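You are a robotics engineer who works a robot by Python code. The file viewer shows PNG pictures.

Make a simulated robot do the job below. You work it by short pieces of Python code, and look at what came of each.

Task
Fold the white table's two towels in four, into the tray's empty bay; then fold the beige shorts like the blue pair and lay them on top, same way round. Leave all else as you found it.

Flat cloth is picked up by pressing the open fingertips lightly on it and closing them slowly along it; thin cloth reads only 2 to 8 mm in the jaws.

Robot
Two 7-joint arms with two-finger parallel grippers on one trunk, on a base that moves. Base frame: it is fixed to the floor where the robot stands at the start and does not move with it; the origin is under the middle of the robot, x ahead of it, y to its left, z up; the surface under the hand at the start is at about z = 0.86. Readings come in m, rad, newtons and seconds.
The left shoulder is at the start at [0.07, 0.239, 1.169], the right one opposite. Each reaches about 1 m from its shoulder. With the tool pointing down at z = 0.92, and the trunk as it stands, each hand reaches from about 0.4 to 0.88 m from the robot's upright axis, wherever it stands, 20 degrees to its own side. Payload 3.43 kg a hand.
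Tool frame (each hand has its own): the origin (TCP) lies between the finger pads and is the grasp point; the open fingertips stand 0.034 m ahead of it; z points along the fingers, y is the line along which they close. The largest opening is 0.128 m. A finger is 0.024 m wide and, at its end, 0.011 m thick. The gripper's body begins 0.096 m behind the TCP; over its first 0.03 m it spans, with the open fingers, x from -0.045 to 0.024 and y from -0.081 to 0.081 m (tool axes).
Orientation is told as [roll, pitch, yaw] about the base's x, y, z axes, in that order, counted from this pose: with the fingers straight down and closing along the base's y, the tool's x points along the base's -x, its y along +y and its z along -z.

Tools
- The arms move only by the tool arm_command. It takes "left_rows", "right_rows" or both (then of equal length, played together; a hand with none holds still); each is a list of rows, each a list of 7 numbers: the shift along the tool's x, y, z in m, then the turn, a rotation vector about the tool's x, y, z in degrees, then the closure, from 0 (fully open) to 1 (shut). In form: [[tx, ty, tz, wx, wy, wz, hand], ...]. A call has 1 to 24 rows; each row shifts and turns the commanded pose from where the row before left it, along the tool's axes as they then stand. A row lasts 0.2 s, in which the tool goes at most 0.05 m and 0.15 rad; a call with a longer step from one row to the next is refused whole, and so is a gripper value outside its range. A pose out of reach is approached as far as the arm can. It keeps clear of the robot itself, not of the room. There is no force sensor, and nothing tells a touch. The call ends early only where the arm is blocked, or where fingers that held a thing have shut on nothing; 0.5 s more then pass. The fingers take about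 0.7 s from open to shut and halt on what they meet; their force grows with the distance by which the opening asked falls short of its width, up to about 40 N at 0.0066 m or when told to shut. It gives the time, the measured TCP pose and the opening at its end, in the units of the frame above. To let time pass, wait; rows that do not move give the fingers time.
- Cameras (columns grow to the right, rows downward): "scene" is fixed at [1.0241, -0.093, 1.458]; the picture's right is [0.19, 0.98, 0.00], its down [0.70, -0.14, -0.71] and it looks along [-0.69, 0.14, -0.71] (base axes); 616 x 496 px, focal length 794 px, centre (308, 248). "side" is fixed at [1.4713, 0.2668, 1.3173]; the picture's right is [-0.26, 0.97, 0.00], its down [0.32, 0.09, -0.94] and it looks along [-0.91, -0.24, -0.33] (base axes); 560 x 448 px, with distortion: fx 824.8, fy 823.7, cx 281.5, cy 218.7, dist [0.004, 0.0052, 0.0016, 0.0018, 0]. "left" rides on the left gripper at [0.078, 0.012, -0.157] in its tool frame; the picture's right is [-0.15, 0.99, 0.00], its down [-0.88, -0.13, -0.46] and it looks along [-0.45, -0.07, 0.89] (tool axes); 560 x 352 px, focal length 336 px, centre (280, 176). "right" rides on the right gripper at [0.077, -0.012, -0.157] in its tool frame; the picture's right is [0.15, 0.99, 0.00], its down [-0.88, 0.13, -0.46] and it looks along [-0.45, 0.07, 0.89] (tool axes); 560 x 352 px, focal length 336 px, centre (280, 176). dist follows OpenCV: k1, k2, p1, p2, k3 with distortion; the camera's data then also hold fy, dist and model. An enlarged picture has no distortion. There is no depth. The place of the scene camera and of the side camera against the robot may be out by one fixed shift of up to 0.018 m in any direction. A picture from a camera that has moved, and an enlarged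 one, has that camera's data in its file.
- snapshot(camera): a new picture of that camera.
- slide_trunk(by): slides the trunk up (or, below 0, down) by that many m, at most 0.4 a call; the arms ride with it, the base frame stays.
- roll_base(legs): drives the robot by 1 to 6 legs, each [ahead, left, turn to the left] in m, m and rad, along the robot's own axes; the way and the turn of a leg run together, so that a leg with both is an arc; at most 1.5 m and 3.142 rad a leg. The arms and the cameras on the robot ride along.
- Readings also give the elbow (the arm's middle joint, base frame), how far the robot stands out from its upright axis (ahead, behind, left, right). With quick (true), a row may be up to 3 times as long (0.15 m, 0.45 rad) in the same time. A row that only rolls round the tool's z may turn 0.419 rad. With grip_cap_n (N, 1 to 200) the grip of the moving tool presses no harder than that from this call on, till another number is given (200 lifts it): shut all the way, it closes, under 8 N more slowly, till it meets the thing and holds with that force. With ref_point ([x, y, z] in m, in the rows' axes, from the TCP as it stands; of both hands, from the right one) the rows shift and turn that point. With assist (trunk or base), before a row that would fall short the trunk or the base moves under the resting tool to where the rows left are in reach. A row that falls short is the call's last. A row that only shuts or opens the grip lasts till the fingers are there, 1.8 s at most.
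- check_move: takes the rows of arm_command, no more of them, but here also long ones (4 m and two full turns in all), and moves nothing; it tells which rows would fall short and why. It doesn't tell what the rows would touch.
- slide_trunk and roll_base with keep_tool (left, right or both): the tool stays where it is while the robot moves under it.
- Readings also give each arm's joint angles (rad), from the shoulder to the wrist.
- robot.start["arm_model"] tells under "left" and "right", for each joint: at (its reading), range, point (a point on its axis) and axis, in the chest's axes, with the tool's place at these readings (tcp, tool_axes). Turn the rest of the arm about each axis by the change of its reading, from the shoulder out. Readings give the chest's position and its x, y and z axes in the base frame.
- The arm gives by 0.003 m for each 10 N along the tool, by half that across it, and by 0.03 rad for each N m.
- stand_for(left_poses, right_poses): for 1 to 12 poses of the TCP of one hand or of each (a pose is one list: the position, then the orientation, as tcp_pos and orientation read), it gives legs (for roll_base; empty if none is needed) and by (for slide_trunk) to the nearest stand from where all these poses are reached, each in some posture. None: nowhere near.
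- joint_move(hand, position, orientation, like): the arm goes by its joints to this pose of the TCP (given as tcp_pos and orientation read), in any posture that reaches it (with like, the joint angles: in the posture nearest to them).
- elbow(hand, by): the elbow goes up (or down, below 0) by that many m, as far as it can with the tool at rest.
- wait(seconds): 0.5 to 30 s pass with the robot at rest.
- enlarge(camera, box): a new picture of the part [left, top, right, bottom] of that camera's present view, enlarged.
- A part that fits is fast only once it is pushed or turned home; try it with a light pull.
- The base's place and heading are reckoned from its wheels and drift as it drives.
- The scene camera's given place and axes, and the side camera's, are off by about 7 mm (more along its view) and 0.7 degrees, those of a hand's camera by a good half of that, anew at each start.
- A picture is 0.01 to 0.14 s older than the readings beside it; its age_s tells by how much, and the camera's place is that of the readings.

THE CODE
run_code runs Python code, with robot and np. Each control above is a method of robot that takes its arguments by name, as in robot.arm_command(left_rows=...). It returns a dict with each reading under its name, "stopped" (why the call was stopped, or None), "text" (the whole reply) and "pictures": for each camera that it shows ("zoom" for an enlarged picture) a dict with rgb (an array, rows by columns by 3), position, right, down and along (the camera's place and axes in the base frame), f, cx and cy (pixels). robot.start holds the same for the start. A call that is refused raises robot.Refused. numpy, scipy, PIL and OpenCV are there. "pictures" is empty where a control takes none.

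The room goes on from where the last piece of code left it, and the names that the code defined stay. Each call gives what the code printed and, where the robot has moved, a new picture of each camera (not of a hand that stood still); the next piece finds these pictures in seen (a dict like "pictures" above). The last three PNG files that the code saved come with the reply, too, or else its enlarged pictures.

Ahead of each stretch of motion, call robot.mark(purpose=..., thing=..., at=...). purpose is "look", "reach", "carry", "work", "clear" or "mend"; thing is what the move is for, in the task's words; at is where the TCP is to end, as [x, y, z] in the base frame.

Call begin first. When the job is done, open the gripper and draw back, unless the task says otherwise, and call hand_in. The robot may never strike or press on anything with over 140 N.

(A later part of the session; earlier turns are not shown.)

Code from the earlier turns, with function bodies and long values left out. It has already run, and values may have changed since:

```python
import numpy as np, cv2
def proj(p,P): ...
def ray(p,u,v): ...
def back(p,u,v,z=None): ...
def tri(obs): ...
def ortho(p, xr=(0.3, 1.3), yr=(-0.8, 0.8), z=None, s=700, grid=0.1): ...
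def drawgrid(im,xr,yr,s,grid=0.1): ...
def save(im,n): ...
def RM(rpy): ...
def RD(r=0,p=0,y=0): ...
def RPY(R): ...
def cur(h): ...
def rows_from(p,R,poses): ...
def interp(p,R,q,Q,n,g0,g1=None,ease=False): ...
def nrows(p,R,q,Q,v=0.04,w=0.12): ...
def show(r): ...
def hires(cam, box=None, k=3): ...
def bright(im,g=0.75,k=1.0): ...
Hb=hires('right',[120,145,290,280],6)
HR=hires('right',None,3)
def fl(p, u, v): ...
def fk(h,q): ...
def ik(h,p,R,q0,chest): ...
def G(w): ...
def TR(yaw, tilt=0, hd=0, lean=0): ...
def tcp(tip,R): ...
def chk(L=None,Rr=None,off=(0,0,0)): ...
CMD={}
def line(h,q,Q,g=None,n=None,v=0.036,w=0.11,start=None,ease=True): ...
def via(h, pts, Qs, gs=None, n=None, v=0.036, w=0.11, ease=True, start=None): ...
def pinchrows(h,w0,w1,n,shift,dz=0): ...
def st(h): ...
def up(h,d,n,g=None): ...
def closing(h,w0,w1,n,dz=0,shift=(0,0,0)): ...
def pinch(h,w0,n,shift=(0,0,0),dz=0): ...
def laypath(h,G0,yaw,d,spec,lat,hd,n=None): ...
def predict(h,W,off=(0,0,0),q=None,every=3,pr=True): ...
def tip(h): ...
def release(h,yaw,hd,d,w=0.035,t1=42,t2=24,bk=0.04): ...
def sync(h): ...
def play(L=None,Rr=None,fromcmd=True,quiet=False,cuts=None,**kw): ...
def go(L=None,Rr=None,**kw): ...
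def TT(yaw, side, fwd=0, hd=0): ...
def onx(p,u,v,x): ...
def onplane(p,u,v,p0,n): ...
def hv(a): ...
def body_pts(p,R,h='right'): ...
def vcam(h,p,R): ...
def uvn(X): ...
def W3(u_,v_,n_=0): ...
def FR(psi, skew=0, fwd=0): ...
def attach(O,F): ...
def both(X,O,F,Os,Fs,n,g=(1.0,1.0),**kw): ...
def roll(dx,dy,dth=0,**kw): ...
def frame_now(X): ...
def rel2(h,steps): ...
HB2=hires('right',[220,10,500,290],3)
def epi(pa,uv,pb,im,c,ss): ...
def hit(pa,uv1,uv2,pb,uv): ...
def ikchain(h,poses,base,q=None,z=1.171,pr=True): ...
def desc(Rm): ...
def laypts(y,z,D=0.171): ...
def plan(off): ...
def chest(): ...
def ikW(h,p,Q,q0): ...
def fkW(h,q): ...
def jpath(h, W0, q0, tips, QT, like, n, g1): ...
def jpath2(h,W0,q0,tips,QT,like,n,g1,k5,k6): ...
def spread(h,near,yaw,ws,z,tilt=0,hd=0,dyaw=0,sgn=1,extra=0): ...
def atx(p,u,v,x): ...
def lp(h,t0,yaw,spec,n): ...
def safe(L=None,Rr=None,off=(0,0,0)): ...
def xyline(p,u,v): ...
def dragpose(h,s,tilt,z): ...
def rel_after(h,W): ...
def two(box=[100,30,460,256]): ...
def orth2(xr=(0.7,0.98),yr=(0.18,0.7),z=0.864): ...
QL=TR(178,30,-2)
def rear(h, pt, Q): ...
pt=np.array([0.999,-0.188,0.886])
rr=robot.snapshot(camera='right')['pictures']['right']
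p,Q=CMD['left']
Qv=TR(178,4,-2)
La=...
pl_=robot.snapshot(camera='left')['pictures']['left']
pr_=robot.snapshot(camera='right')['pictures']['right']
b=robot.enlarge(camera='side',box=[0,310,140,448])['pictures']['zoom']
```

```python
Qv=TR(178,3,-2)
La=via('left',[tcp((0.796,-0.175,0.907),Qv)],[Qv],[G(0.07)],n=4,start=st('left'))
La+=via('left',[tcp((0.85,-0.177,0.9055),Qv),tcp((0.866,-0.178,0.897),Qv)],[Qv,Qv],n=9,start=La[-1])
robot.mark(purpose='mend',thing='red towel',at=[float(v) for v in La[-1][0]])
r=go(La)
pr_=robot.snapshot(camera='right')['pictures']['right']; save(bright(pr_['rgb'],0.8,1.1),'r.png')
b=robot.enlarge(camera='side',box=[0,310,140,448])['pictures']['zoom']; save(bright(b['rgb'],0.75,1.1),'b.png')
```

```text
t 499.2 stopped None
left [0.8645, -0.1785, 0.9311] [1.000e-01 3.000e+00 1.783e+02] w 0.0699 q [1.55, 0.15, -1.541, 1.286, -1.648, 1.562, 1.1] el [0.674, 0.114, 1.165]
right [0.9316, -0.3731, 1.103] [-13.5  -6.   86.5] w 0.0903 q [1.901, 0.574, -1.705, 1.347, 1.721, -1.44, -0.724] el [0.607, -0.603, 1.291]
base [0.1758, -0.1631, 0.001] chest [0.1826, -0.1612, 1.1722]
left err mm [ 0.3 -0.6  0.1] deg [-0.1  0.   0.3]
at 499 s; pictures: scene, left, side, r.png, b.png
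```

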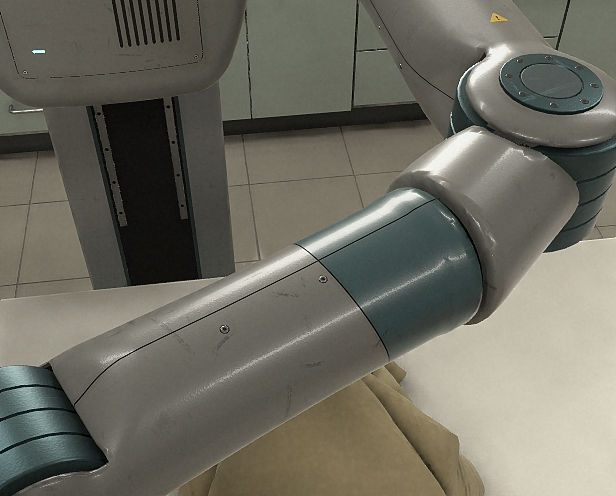

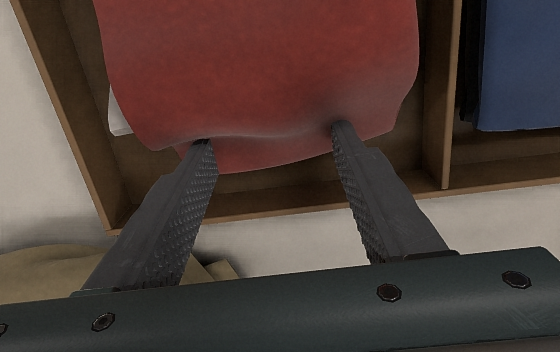

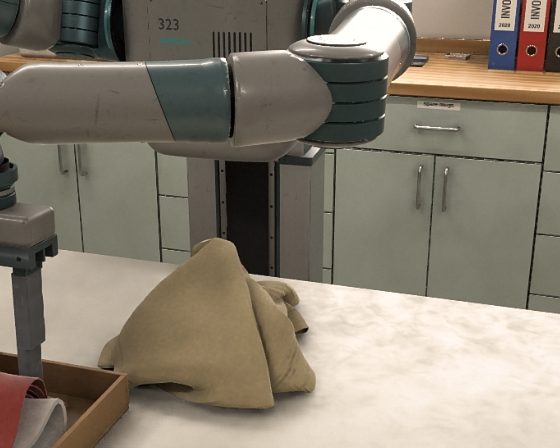

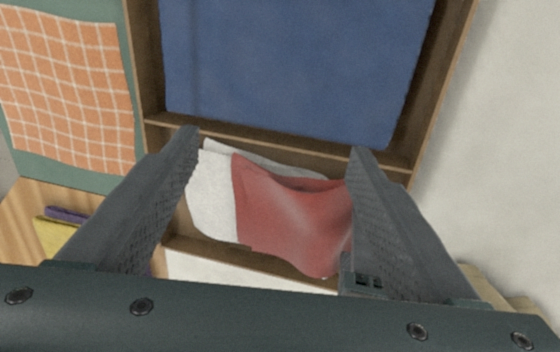

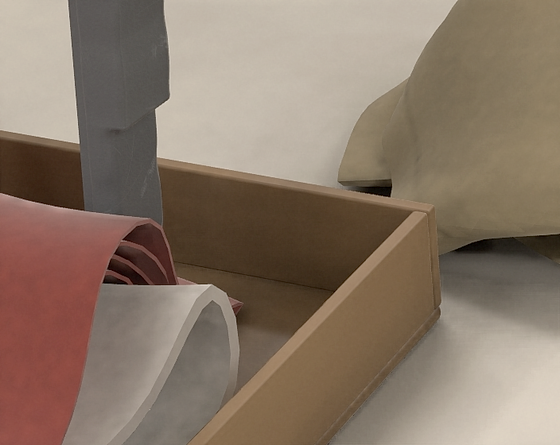

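```python
p,Q=CMD['left']; Q2=TR(178,22,-25)
La=via('left',[p+[-0.008,0,0.025],tcp((0.90,-0.12,1.02),Q2)],[Q,Q2],[G(0.07),G(0.05)],n=7,start=st('left'))
robot.mark(purpose='clear',thing='red towel',at=[float(v) for v in La[-1][0]])
r=go(La)
HL=hires('left',[130,0,480,290],k=2); HRr=hires('right',[160,100,420,310],k=3)
save(bright(HL['rgb'],0.75,1.1),'hl.png');save(bright(HRr['rgb'],0.75,1.1),'hr.png')
b=robot.enlarge(camera='side',box=[0,330,140,448])['pictures']['zoom']; save(bright(b['rgb'],0.75,1.1),'b.png')
```

```text
t 501.2 stopped None
left [0.8884, -0.1144, 1.0518] [  9.1  19.9 179.8] w 0.0501 q [1.662, 0.401, -1.435, 1.583, -1.745, 1.457, 1.152] el [0.65, 0.219, 1.214]
right [0.9317, -0.3726, 1.103] [-13.5  -6.   86.5] w 0.0903 q [1.901, 0.574, -1.705, 1.346, 1.721, -1.44, -0.724] el [0.607, -0.603, 1.291]
base [0.1758, -0.1631, 0.001] chest [0.1825, -0.1606, 1.1722]
left err mm [-0.1  0.2  0.3] deg [-0.1  0.3  0.1]
at 501 s; pictures: scene, left, side, hl.png, hr.png, b.png
```

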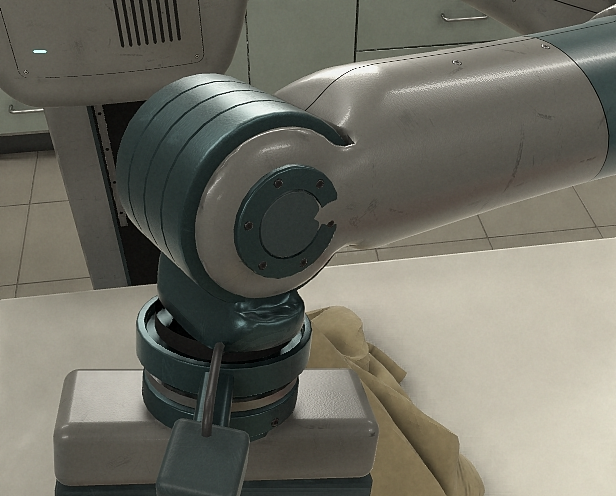

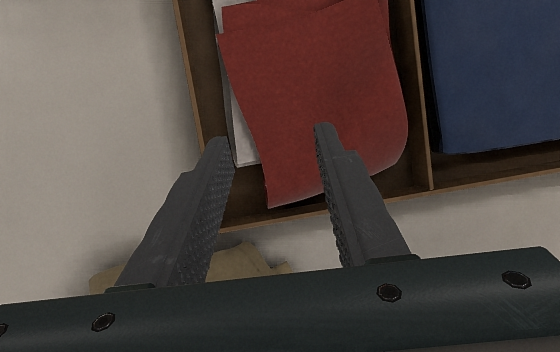

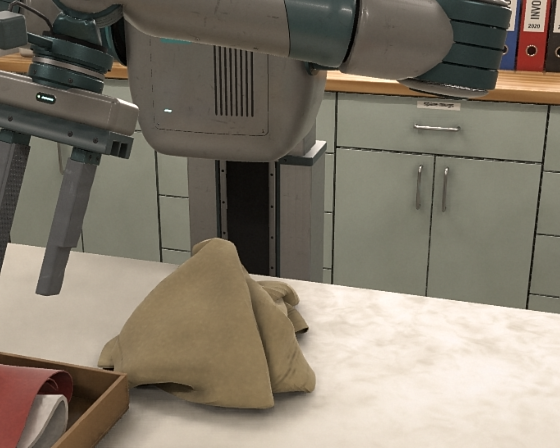

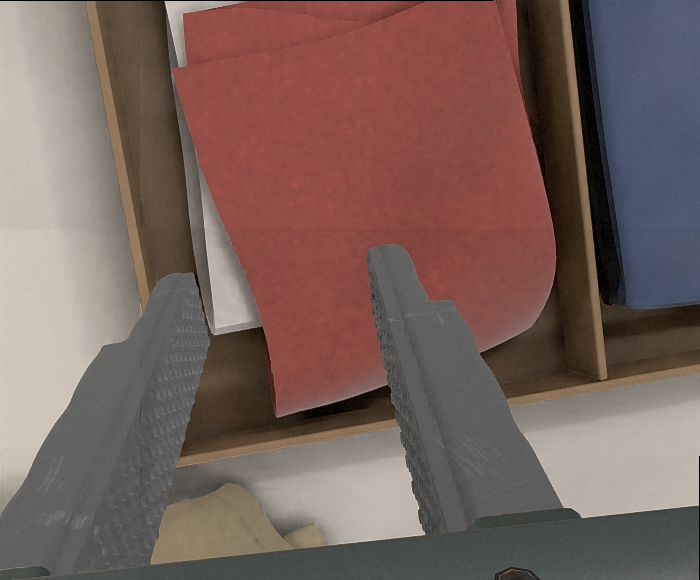

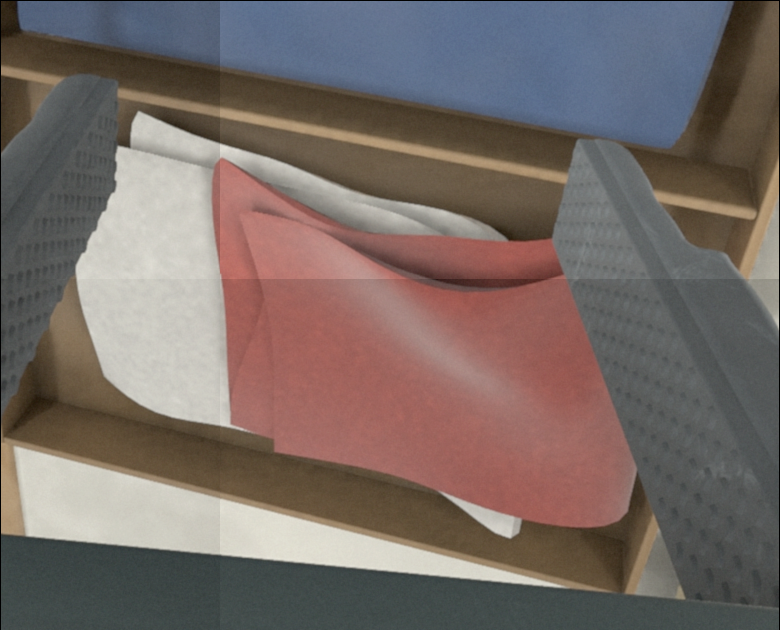

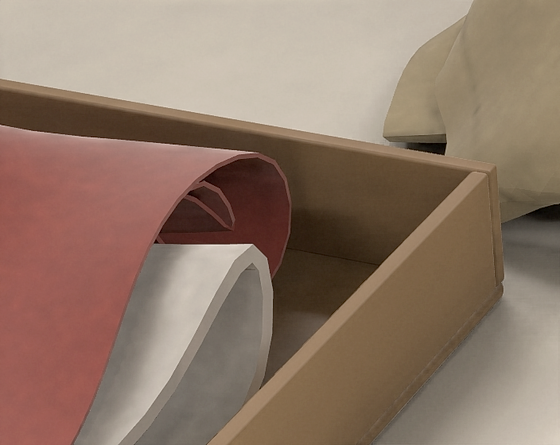

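```python
for k in['Hb','HB2','HR']:
    v=globals()[k]; print(k,v['rgb'].shape,v['position'].round(2))
save(bright(ortho(Hb,(0.78,1.2),(-0.70,-0.25),z=0.905,s=1800,grid=0.05),0.6,1.2),'b1.png')
save(bright(HB2['rgb'],0.6,1.2),'b2.png')
save(bright(HR['rgb'],0.6,1.2),'b3.png')
```

```text
Hb (810, 1020, 3) [ 0.42 -0.27  1.48]
HB2 (840, 840, 3) [ 0.75 -0.39  1.32]
HR (1056, 1680, 3) [ 0.42 -0.27  1.48]
at 501 s; pictures: b1.png, b2.png, b3.png
```

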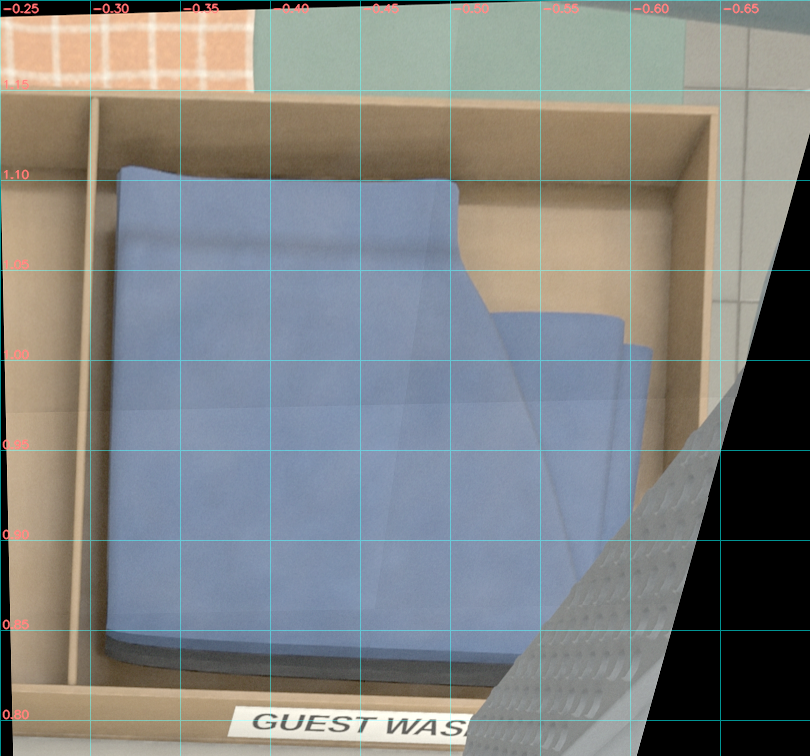

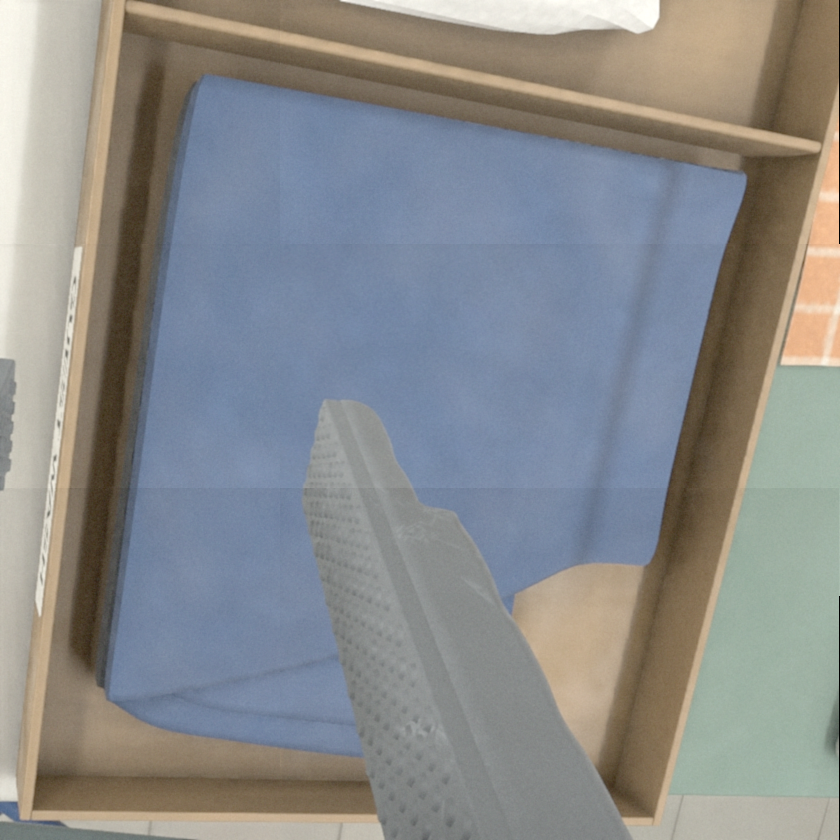

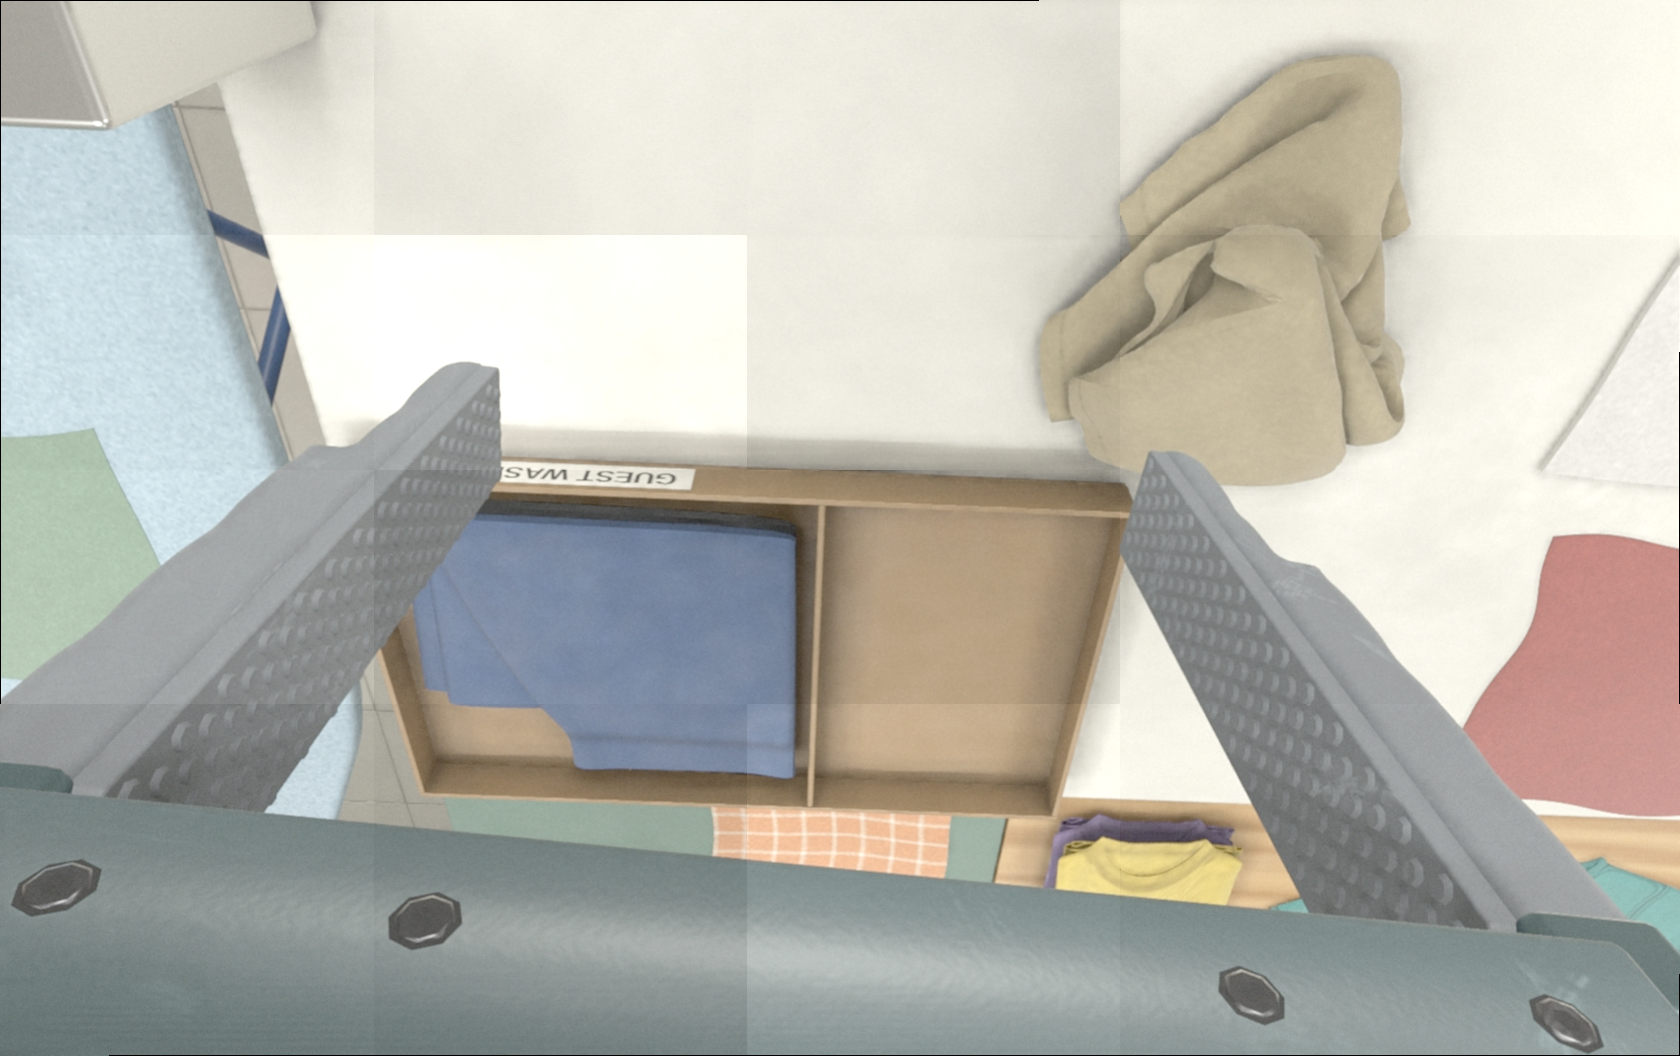

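```python
robot.mark(purpose='reach',thing='beige shorts',at=[0.72,0.2,1.08])
r=roll(-0.13,0.21,0.0)
QL=TR(265,22,-92);QR=TR(-272,22,88)
La=via('left',[tcp((0.68,0.14,1.06),QL)],[QL],[G(0.06)],n=12,start=st('left'))
Ra=via('right',[tcp((0.68,-0.15,1.06),QR)],[QR],[G(0.06)],n=12,start=st('right'))
safe(La,Ra);chk(La,Ra)
```

```text
t 503.4 stopped None
left [0.7573, 0.0983, 1.0524] [   9.1   20.  -180. ] w 0.0501 q [1.663, 0.401, -1.435, 1.583, -1.745, 1.457, 1.15] el [0.518, 0.43, 1.214]
right [0.8006, -0.1604, 1.104] [-13.6  -6.   86.6] w 0.0903 q [1.902, 0.574, -1.705, 1.347, 1.719, -1.44, -0.723] el [0.477, -0.392, 1.291]
base [0.04, 0.0481, 0.008] chest [0.051, 0.0499, 1.1723]
left lowest elbow [0.49 0.5  1.21] end [0.49 0.5  1.21] maxerr 0.0 
  qmin [ 1.65  0.4  -1.43  1.54 -1.72  1.48  1.24] 
  qmax [ 1.67  0.58 -1.31  1.6  -1.29  1.59  2.55]
right lowest elbow [ 0.43 -0.48  1.25] end [ 0.43 -0.48  1.25] maxerr 0.0 
  qmin [ 1.84  0.59 -1.7   1.37  1.74 -1.44 -0.72] 
  qmax [ 1.9   0.82 -1.6   1.64  2.01 -1.43 -0.7 ]
every row is in reach
at 503 s; pictures: scene, right, left, side
```

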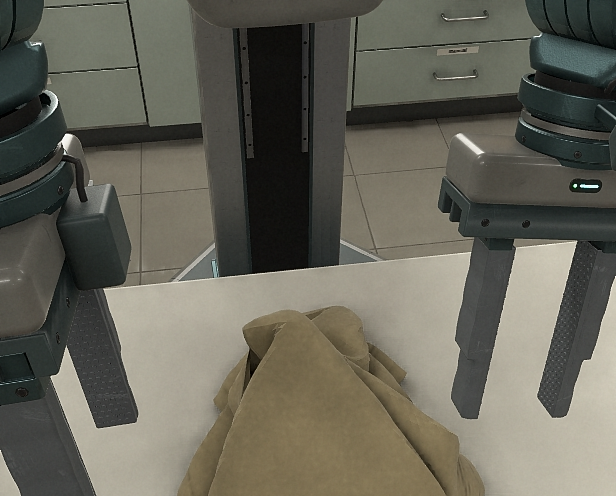

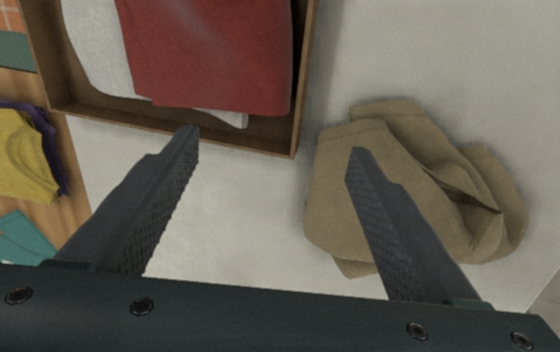

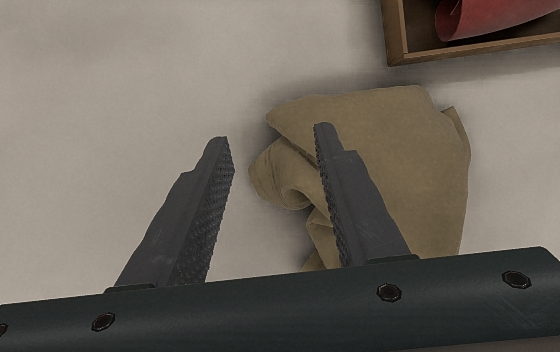

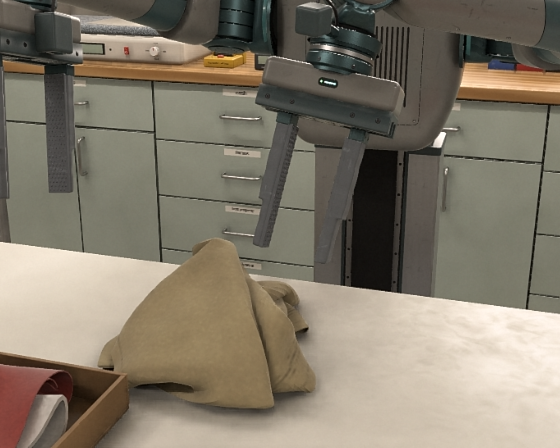

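```python
sc=hires('scene',[0,0,616,496],2)
save(bright(sc['rgb'],0.8,1.05),'a.png')
sd=hires('side',[0,100,560,448],2)
save(bright(sd['rgb'],0.8,1.05),'b.png')
a=robot.snapshot(camera='left')['pictures']['left'];b=robot.snapshot(camera='right')['pictures']['right']
save(np.hstack([bright(a['rgb']),bright(b['rgb'])]),'c.png')
```

```text
at 503 s; pictures: a.png, b.png, c.png
```

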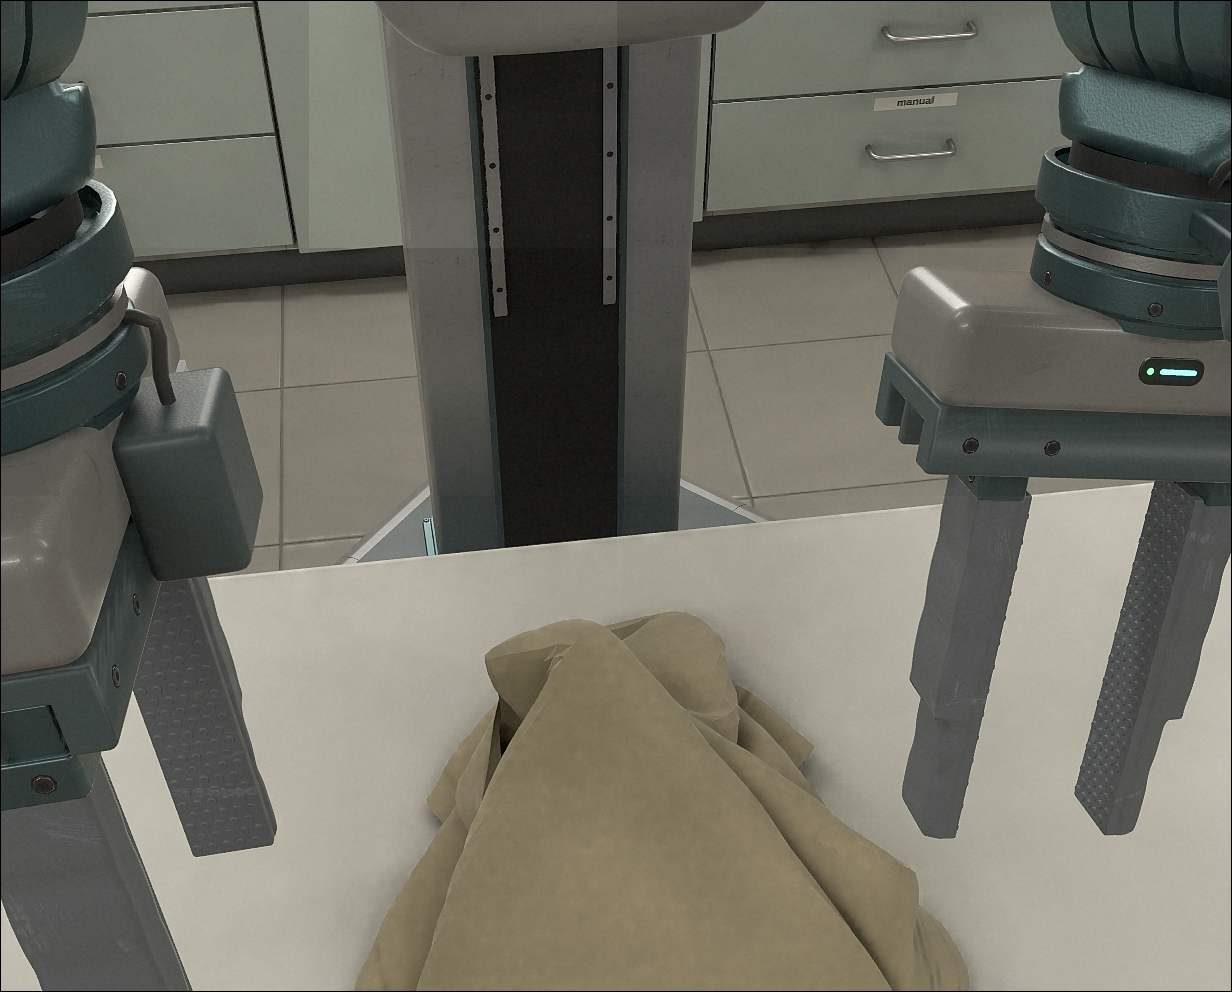

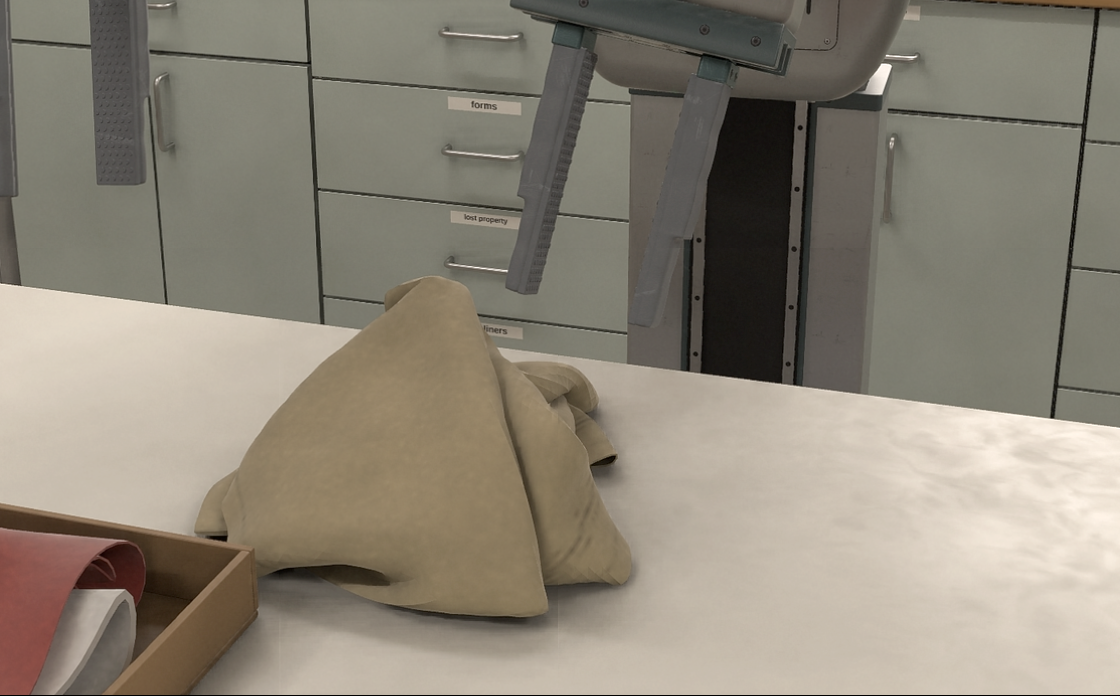

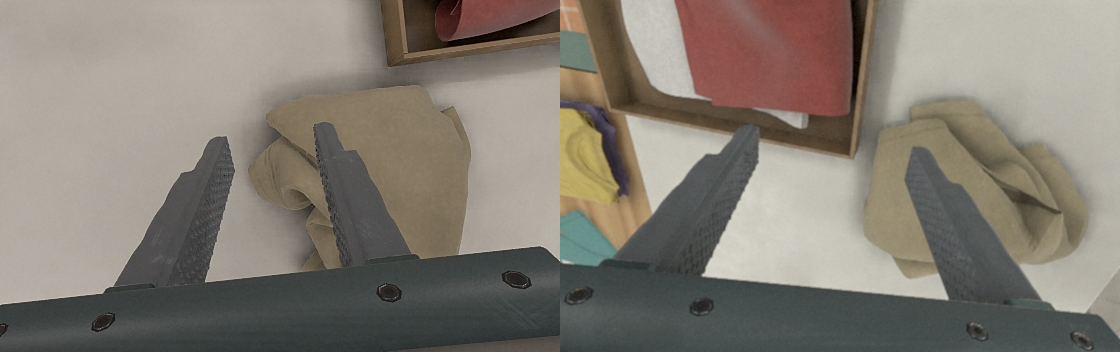

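```python
a=robot.enlarge(camera='left',box=[235,70,485,275])['pictures']['zoom']
b=robot.enlarge(camera='right',box=[290,80,540,285])['pictures']['zoom']
c=hires('side',[85,225,330,420],5)
save(bright(a['rgb'],0.8,1.2),'a.png');save(bright(b['rgb'],0.8,1.2),'b.png');save(bright(c['rgb'],0.8,1.15),'c.png')
print(a['rgb'].shape)
```

```text
(352, 560, 3)
at 503 s; pictures: a.png, b.png, c.png
```

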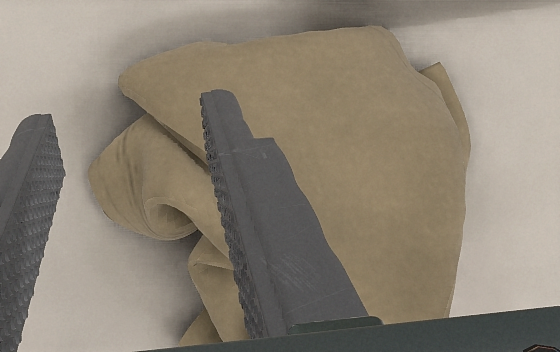

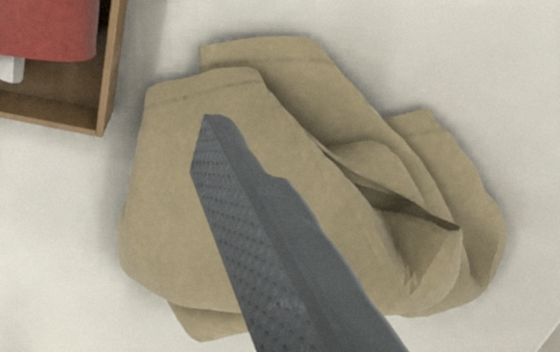

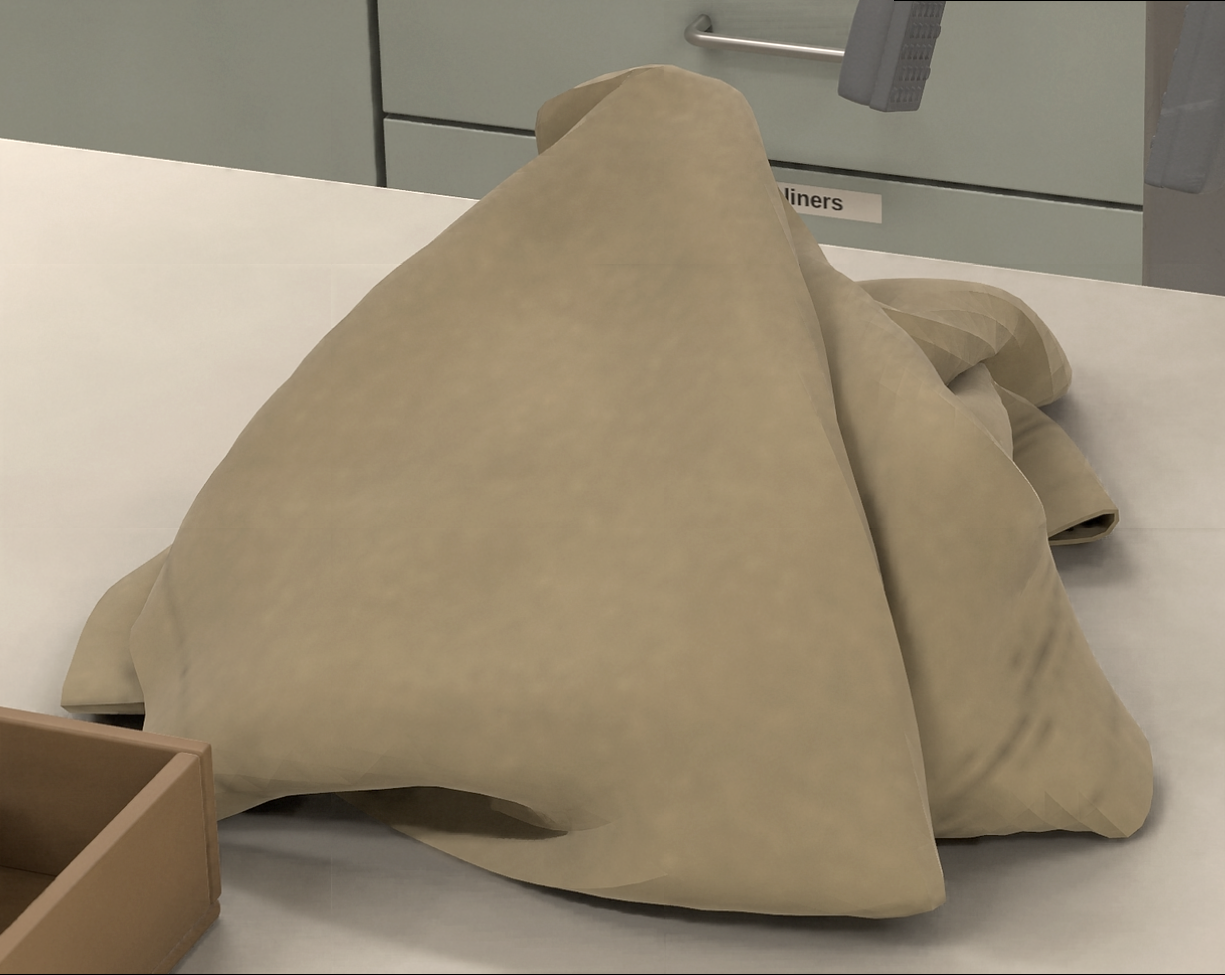

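```python
Q=TR(265,22,-92)
La=via('left',[tcp((0.715,0.145,1.03),Q)],[Q],gs=[G(0.08)],start=st('left'),w=0.13)
print(len(La));safe(La);chk(La)
robot.mark(purpose='reach',thing='beige shorts',at=[float(x) for x in La[-1][0]])
r=go(La)
a=hires('left',[80,0,480,260],3)
save(bright(a['rgb'],0.8,1.2),'a.png')
```

```text
13
left lowest elbow [0.5  0.49 1.19] end [0.5  0.49 1.19] maxerr 0.0 
  qmin [ 1.6   0.4  -1.43  1.47 -1.72  1.48  1.22] 
  qmax [ 1.66  0.54 -1.31  1.57 -1.33  1.58  2.45]
every row is in reach
t 506.7 stopped None
left [0.7159, 0.1575, 1.0621] [  0.7 -22.3 -94.9] w 0.081 q [1.587, 0.543, -1.288, 1.48, -1.342, 1.553, 2.452] el [0.496, 0.487, 1.188]
right [0.8013, -0.1612, 1.103] [-13.5  -6.   86.6] w 0.0903 q [1.901, 0.574, -1.705, 1.346, 1.721, -1.44, -0.724] el [0.477, -0.392, 1.291]
base [0.04, 0.0481, 0.008] chest [0.0517, 0.0495, 1.1722]
left err mm [ 0.5 -0.2  0.6] deg [-0.3  0.5  0.2]
at 507 s; pictures: scene, left, side, a.png
```

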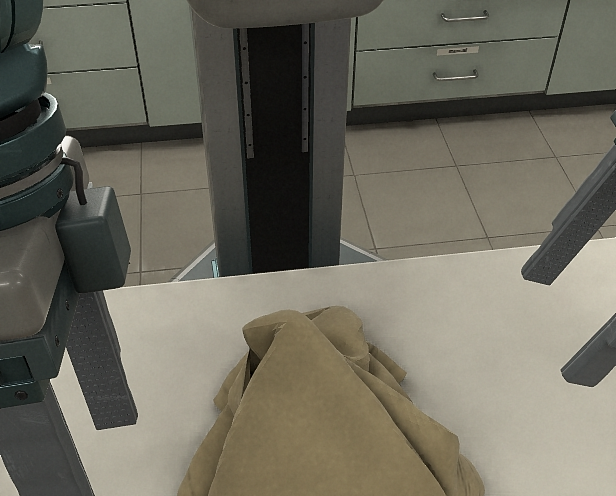

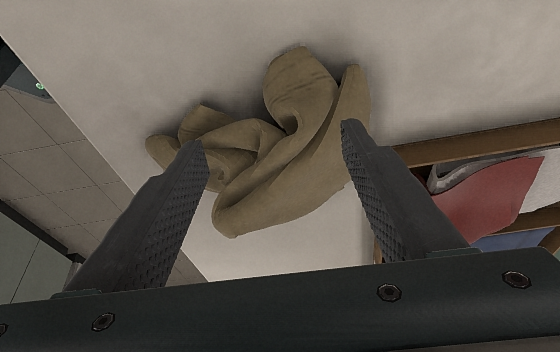

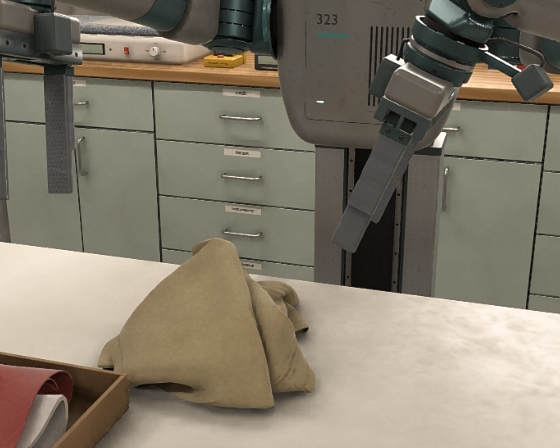

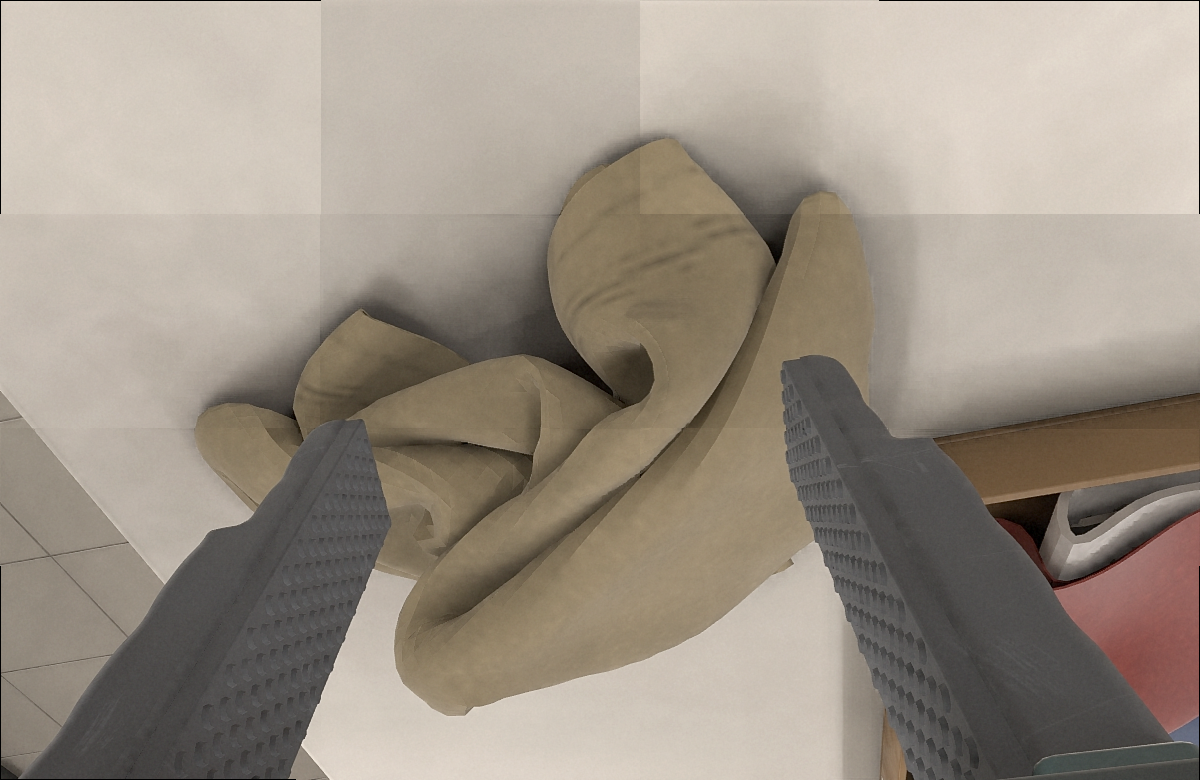

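```python
a=hires('left',[250,35,380,150],8)
b=hires('left',[140,90,290,200],8)
c=hires('side',[255,265,330,410],7)
save(bright(a['rgb'],0.8,1.25),'a.png');save(bright(b['rgb'],0.8,1.25),'b.png');save(bright(c['rgb'],0.8,1.15),'c.png')
PL=seen['left'];PS=seen['side'];PC=seen['scene']
```

```text
at 507 s; pictures: a.png, b.png, c.png
```

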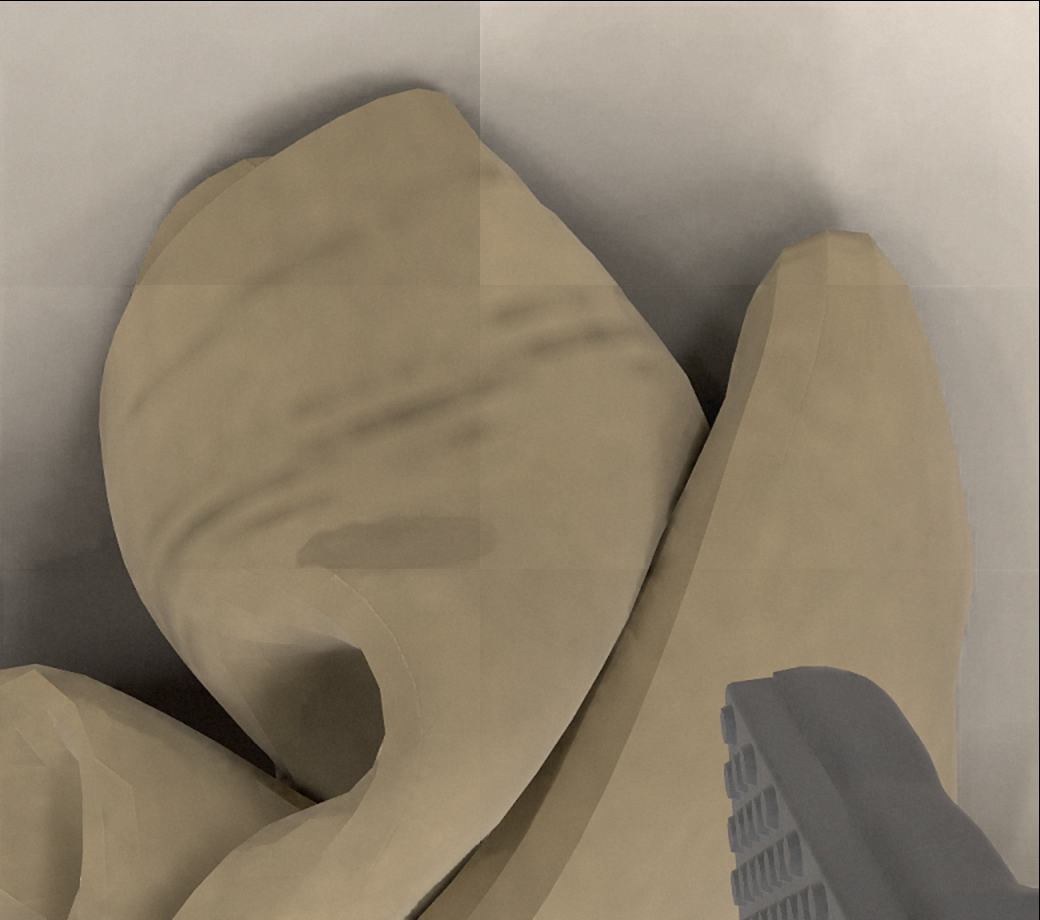

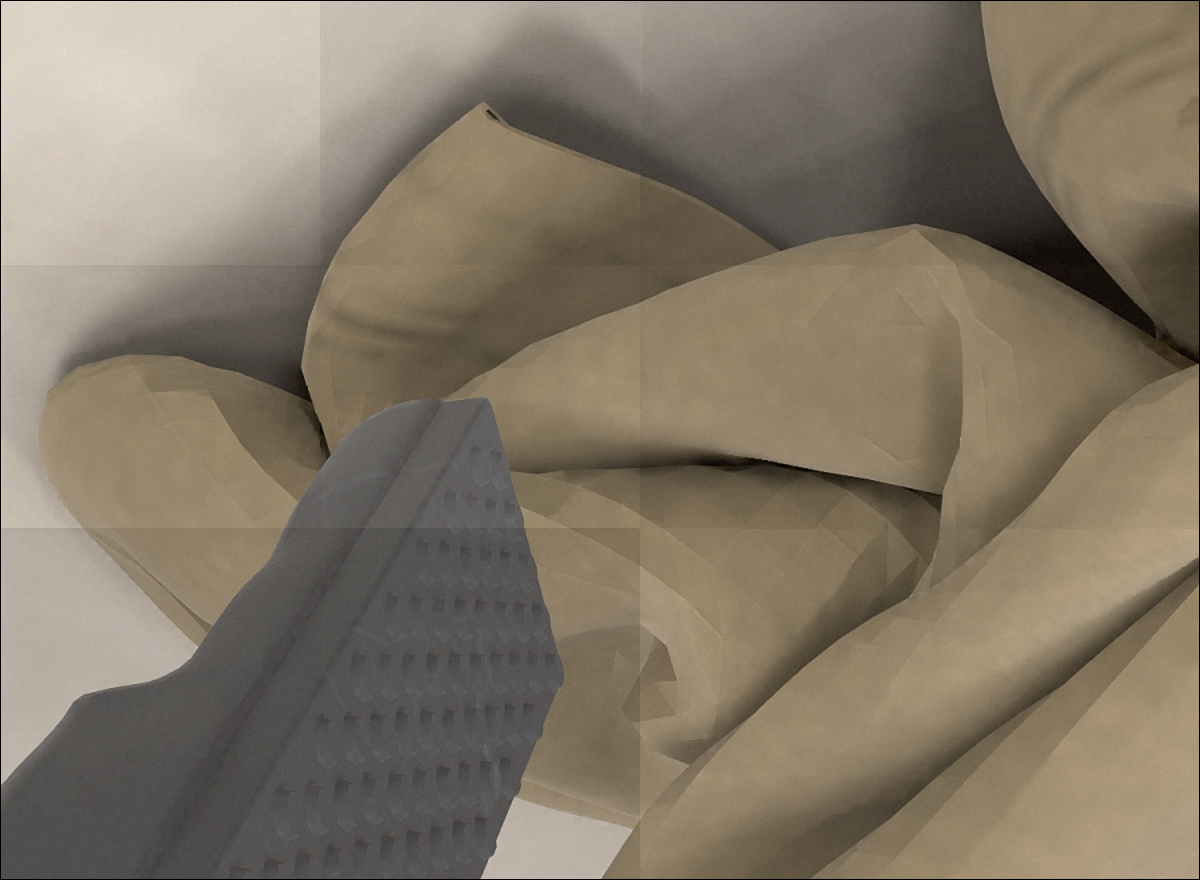

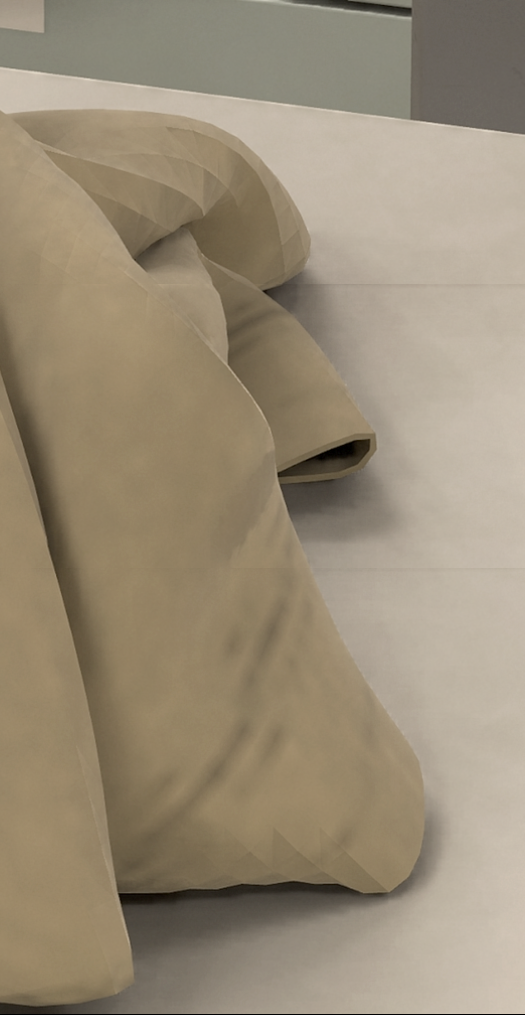

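```python
def zl(u,v,box=(140,90),k=8): return (PL,box[0]+(u+.5)/k-.5,box[1]+(v+.5)/k-.5)
def zs(u,v): return (PS,255+(u+.5)/7-.5,265+(v+.5)/7-.5)
N,e=tri([zl(484,103),zs(374,434),(PC,407,373)]);print('N top',N.round(3),np.round(e,4))
N2,e=tri([zl(484,103),zs(374,434)]);print('N top (left+side)',N2.round(3),np.round(e,4))
N3,e=tri([zl(484,103),(PC,407,373)]);print('N top (left+scene)',N3.round(3),np.round(e,4))
F,e=tri([zl(425,88,(250,35)),zs(385,892)]);print('F',F.round(3),np.round(e,4))
T2,e=tri([zl(830,232,(250,35)),zs(125,990)]);print('far fold',T2.round(3),np.round(e,4))
for z in (0.865,0.88,0.895):
    print(z,[back(*zl(u,v),z)[:2].round(3) for u,v in [(484,103),(780,250),(340,245),(303,360),(330,450),(380,325)]])
c=hires('scene',[320,295,440,420],7);save(bright(c['rgb'],0.8,1.15),'c.png')
save(bright(ortho(hires('left',[130,30,400,250],4),(0.5,0.85),(-0.08,0.17),z=0.88,s=3000,grid=0.02),0.8,1.2),'a.png')
```

```text
N top [0.623 0.076 0.872] [0.0055 0.0059 0.0016]
N top (left+side) [0.622 0.076 0.873] [0.0056 0.0056]
N top (left+scene) [0.62  0.078 0.865] [0.0005 0.0005]
F [0.743 0.107 0.861] [0.0056 0.0056]
far fold [0.791 0.079 0.87 ] [0.0049 0.0049]
0.865 [array([0.621, 0.078]), array([0.652, 0.042]), array([0.591, 0.06 ]), array([0.576, 0.041]), array([0.572, 0.022]), array([0.59 , 0.044])]
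0.88 [array([0.626, 0.088]), array([0.656, 0.053]), array([0.598, 0.071]), array([0.584, 0.052]), array([0.58 , 0.035]), array([0.597, 0.056])]
0.895 [array([0.632, 0.098]), array([0.66 , 0.065]), array([0.605, 0.081]), array([0.592, 0.064]), array([0.588, 0.048]), array([0.604, 0.067])]
at 507 s; pictures: c.png, a.png
```

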